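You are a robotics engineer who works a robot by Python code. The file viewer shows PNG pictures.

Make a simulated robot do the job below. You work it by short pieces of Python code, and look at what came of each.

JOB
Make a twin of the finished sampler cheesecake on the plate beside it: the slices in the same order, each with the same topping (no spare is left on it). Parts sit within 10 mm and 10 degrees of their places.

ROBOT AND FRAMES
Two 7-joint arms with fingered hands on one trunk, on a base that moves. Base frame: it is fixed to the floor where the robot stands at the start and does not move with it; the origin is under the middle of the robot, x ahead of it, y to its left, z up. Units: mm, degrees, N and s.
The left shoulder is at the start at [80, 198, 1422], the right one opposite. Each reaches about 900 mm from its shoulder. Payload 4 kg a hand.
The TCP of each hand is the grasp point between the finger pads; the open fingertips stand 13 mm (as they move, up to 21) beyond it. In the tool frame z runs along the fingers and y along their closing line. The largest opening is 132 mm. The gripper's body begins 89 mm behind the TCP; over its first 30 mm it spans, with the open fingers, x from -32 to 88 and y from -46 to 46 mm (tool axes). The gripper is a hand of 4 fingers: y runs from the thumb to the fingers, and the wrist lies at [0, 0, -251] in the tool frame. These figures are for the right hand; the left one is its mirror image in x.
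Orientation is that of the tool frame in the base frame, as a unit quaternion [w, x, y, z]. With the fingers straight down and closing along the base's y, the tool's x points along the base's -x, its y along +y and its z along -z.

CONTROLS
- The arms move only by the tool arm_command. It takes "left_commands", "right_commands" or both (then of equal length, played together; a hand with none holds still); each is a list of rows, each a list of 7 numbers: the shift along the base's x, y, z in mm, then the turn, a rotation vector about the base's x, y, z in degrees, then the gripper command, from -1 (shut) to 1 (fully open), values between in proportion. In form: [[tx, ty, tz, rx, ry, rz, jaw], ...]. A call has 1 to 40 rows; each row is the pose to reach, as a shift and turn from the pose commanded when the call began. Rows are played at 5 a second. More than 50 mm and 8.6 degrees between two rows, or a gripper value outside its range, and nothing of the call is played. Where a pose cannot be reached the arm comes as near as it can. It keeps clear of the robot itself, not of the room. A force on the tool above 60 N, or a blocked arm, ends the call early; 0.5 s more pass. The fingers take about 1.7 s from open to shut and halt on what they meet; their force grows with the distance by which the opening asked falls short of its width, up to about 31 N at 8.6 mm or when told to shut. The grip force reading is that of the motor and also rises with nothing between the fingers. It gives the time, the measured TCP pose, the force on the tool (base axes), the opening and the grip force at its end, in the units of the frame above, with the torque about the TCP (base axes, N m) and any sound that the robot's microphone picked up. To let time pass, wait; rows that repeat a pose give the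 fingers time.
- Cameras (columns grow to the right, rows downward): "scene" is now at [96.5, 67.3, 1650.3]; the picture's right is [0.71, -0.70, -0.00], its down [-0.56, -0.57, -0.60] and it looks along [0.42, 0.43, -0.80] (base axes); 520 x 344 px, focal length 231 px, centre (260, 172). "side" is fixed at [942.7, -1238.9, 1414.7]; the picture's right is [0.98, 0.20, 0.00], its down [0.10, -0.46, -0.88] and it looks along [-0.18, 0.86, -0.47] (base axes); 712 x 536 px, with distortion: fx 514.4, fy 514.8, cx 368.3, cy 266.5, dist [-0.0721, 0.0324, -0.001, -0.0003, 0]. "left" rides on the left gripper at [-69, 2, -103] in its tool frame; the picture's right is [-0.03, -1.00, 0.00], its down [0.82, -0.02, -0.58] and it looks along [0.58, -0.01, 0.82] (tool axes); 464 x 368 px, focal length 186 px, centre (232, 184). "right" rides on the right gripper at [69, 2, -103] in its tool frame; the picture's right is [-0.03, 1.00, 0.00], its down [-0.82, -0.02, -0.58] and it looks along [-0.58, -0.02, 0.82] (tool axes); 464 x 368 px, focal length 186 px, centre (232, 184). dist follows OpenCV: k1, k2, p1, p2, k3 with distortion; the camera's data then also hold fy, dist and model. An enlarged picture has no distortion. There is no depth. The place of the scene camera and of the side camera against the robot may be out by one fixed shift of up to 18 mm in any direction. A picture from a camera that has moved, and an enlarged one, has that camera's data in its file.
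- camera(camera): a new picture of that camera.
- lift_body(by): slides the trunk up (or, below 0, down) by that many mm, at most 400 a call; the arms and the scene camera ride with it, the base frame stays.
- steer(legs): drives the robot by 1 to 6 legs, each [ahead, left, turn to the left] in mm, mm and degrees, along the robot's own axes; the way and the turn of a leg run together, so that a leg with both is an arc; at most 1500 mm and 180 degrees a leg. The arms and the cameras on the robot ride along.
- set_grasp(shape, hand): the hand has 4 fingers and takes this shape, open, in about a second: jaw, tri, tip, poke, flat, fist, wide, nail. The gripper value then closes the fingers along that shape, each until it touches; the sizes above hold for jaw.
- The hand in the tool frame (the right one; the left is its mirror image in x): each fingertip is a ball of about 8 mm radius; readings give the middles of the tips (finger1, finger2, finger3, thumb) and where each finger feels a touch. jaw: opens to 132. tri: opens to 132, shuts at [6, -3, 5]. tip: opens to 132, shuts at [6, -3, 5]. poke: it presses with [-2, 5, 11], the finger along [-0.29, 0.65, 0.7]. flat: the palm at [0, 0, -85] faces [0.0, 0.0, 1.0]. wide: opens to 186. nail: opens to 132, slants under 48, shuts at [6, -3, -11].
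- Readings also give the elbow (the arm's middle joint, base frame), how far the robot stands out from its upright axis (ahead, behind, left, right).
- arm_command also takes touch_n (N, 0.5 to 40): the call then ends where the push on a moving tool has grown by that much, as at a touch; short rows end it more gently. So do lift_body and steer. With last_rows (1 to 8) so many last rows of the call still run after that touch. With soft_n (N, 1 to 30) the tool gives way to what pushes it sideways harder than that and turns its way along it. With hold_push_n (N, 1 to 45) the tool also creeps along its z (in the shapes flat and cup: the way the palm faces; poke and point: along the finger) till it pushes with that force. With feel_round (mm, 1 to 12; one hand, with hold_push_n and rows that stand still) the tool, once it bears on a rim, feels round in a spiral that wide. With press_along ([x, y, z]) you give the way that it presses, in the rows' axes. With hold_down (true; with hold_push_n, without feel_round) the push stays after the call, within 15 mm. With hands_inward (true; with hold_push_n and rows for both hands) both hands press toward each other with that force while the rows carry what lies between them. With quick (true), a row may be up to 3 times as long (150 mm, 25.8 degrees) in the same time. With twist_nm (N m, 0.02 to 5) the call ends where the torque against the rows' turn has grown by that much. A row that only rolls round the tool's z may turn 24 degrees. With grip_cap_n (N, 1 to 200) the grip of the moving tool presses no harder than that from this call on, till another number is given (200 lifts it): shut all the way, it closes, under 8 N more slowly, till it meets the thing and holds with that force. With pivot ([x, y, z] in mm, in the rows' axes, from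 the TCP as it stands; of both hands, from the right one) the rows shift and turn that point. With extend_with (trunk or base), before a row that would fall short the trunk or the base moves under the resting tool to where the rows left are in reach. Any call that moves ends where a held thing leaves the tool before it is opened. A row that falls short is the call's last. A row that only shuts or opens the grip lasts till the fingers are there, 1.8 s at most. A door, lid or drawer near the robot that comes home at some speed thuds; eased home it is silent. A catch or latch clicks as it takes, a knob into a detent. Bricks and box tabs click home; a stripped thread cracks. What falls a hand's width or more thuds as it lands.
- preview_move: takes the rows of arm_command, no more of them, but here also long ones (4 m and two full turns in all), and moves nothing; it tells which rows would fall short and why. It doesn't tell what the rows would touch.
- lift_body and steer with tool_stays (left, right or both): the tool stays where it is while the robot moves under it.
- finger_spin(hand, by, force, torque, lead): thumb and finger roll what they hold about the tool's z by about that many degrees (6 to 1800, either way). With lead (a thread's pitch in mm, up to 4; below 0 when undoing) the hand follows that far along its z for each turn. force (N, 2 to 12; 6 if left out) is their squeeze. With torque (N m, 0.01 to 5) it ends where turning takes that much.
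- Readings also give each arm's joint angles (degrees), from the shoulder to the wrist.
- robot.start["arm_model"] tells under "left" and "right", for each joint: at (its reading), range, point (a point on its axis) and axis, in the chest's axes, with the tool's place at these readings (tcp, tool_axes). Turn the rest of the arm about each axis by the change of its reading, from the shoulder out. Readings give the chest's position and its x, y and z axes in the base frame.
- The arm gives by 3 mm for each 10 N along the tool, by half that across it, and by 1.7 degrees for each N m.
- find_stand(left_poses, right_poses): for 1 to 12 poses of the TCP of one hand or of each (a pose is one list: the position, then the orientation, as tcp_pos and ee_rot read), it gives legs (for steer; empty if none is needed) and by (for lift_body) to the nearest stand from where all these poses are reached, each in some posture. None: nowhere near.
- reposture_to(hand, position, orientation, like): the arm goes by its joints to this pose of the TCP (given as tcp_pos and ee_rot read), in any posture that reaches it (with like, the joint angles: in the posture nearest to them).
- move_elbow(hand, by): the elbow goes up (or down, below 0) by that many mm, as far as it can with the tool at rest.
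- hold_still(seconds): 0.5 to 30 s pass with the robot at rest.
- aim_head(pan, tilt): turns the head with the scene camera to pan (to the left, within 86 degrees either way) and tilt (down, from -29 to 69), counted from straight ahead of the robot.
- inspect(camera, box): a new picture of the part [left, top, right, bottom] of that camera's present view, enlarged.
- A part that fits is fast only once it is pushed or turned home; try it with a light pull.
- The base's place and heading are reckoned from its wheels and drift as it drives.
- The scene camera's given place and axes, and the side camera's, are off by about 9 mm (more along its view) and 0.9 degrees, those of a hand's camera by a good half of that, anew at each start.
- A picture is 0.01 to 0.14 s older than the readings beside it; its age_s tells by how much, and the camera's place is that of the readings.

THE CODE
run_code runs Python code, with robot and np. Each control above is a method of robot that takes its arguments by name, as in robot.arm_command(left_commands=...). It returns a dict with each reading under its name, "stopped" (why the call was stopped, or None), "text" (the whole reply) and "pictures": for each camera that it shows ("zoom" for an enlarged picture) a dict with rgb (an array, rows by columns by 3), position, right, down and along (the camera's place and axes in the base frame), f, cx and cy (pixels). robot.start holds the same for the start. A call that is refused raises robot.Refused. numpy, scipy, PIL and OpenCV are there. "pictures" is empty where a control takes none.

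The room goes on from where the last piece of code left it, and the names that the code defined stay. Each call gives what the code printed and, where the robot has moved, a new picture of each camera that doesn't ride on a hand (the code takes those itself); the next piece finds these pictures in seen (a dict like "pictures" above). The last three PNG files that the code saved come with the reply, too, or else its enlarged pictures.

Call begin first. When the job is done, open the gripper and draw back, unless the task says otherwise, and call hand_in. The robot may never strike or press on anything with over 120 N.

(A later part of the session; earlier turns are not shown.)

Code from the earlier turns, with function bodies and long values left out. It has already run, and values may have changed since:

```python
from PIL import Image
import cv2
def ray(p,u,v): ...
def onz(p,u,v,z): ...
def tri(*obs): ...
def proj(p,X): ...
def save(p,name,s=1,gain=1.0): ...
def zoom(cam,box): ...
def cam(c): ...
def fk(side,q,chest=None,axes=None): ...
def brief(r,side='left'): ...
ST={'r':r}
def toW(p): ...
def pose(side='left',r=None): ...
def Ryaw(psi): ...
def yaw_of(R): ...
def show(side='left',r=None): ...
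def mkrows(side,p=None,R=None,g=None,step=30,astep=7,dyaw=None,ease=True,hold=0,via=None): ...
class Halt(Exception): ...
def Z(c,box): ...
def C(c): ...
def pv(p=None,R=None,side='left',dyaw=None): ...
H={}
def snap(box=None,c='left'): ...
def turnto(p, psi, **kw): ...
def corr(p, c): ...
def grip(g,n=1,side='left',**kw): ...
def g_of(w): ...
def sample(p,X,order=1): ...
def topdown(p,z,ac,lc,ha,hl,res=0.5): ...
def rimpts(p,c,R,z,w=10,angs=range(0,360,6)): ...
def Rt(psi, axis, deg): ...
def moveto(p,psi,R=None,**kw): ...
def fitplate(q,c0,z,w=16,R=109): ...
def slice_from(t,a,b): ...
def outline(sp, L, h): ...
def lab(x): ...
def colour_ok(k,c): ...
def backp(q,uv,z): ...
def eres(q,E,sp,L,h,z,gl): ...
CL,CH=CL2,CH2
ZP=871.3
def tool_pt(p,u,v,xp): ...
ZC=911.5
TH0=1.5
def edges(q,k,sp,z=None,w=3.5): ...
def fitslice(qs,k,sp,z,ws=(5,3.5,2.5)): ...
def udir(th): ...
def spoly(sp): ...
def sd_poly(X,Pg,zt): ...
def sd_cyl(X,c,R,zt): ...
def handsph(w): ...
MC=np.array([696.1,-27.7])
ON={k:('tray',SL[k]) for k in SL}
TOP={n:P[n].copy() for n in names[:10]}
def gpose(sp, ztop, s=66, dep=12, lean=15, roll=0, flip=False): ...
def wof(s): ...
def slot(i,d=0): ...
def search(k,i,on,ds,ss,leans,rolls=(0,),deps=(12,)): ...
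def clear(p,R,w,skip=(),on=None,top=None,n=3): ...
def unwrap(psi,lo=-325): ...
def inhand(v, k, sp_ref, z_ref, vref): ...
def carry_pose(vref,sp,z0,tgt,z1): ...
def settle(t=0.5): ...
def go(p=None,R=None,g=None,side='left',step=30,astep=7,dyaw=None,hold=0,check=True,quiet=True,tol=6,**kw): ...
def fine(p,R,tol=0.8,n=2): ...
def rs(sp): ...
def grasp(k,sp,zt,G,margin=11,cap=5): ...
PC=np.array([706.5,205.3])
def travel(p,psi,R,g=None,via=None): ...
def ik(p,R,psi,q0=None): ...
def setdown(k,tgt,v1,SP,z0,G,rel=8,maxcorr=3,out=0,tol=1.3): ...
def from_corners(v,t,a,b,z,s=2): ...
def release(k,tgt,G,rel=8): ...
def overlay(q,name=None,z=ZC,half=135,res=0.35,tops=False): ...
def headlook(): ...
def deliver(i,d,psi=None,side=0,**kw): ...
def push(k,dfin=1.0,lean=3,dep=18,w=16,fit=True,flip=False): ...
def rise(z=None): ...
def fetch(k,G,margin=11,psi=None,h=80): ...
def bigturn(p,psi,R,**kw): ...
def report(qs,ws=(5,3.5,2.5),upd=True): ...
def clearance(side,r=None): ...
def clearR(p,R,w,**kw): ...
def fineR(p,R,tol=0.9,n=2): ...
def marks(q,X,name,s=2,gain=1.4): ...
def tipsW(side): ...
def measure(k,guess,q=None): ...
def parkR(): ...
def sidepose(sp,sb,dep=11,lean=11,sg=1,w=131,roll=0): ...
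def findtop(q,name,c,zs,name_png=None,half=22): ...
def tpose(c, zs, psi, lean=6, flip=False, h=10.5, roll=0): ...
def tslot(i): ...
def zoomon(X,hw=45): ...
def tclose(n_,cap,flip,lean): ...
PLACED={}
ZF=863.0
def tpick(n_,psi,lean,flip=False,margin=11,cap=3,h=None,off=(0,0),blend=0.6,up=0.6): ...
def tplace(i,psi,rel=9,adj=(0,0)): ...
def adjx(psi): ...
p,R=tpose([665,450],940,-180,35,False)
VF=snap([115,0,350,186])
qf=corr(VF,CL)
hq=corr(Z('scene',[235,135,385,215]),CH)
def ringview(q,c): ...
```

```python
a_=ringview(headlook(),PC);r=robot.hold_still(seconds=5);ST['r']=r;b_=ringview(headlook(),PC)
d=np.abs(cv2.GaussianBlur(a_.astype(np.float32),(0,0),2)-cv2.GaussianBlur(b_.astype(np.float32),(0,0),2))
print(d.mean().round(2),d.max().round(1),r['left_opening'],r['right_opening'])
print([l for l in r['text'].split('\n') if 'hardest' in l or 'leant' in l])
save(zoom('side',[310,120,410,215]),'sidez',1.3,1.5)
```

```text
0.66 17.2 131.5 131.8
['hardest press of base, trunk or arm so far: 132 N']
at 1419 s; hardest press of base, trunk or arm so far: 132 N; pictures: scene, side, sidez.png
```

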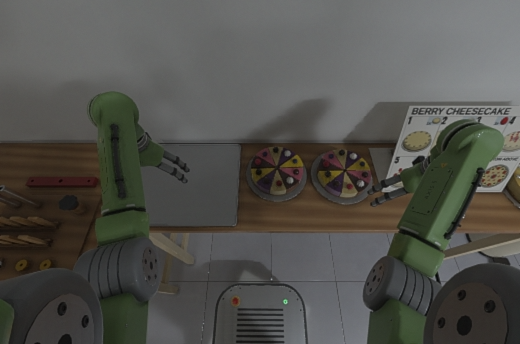

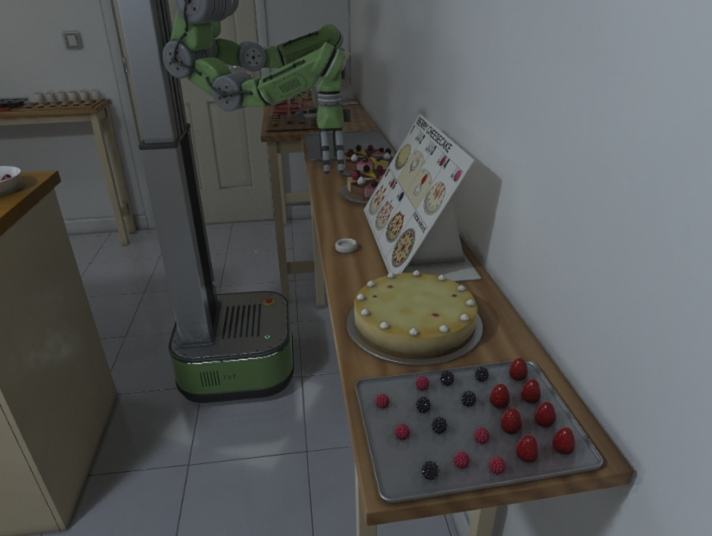

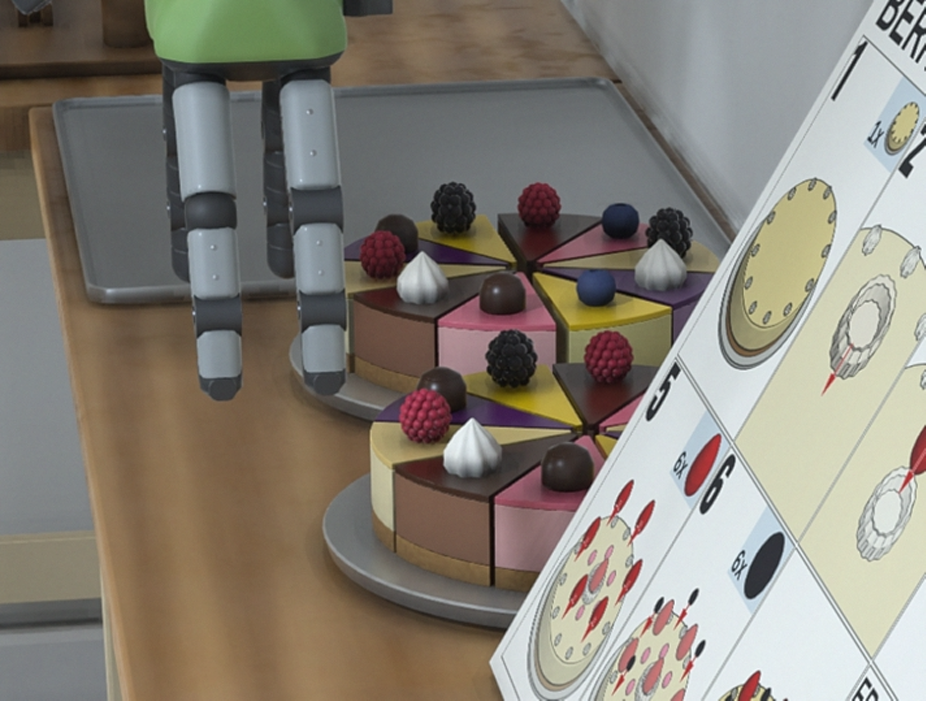

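Request:
hand_in()

```text
Handed in.
```

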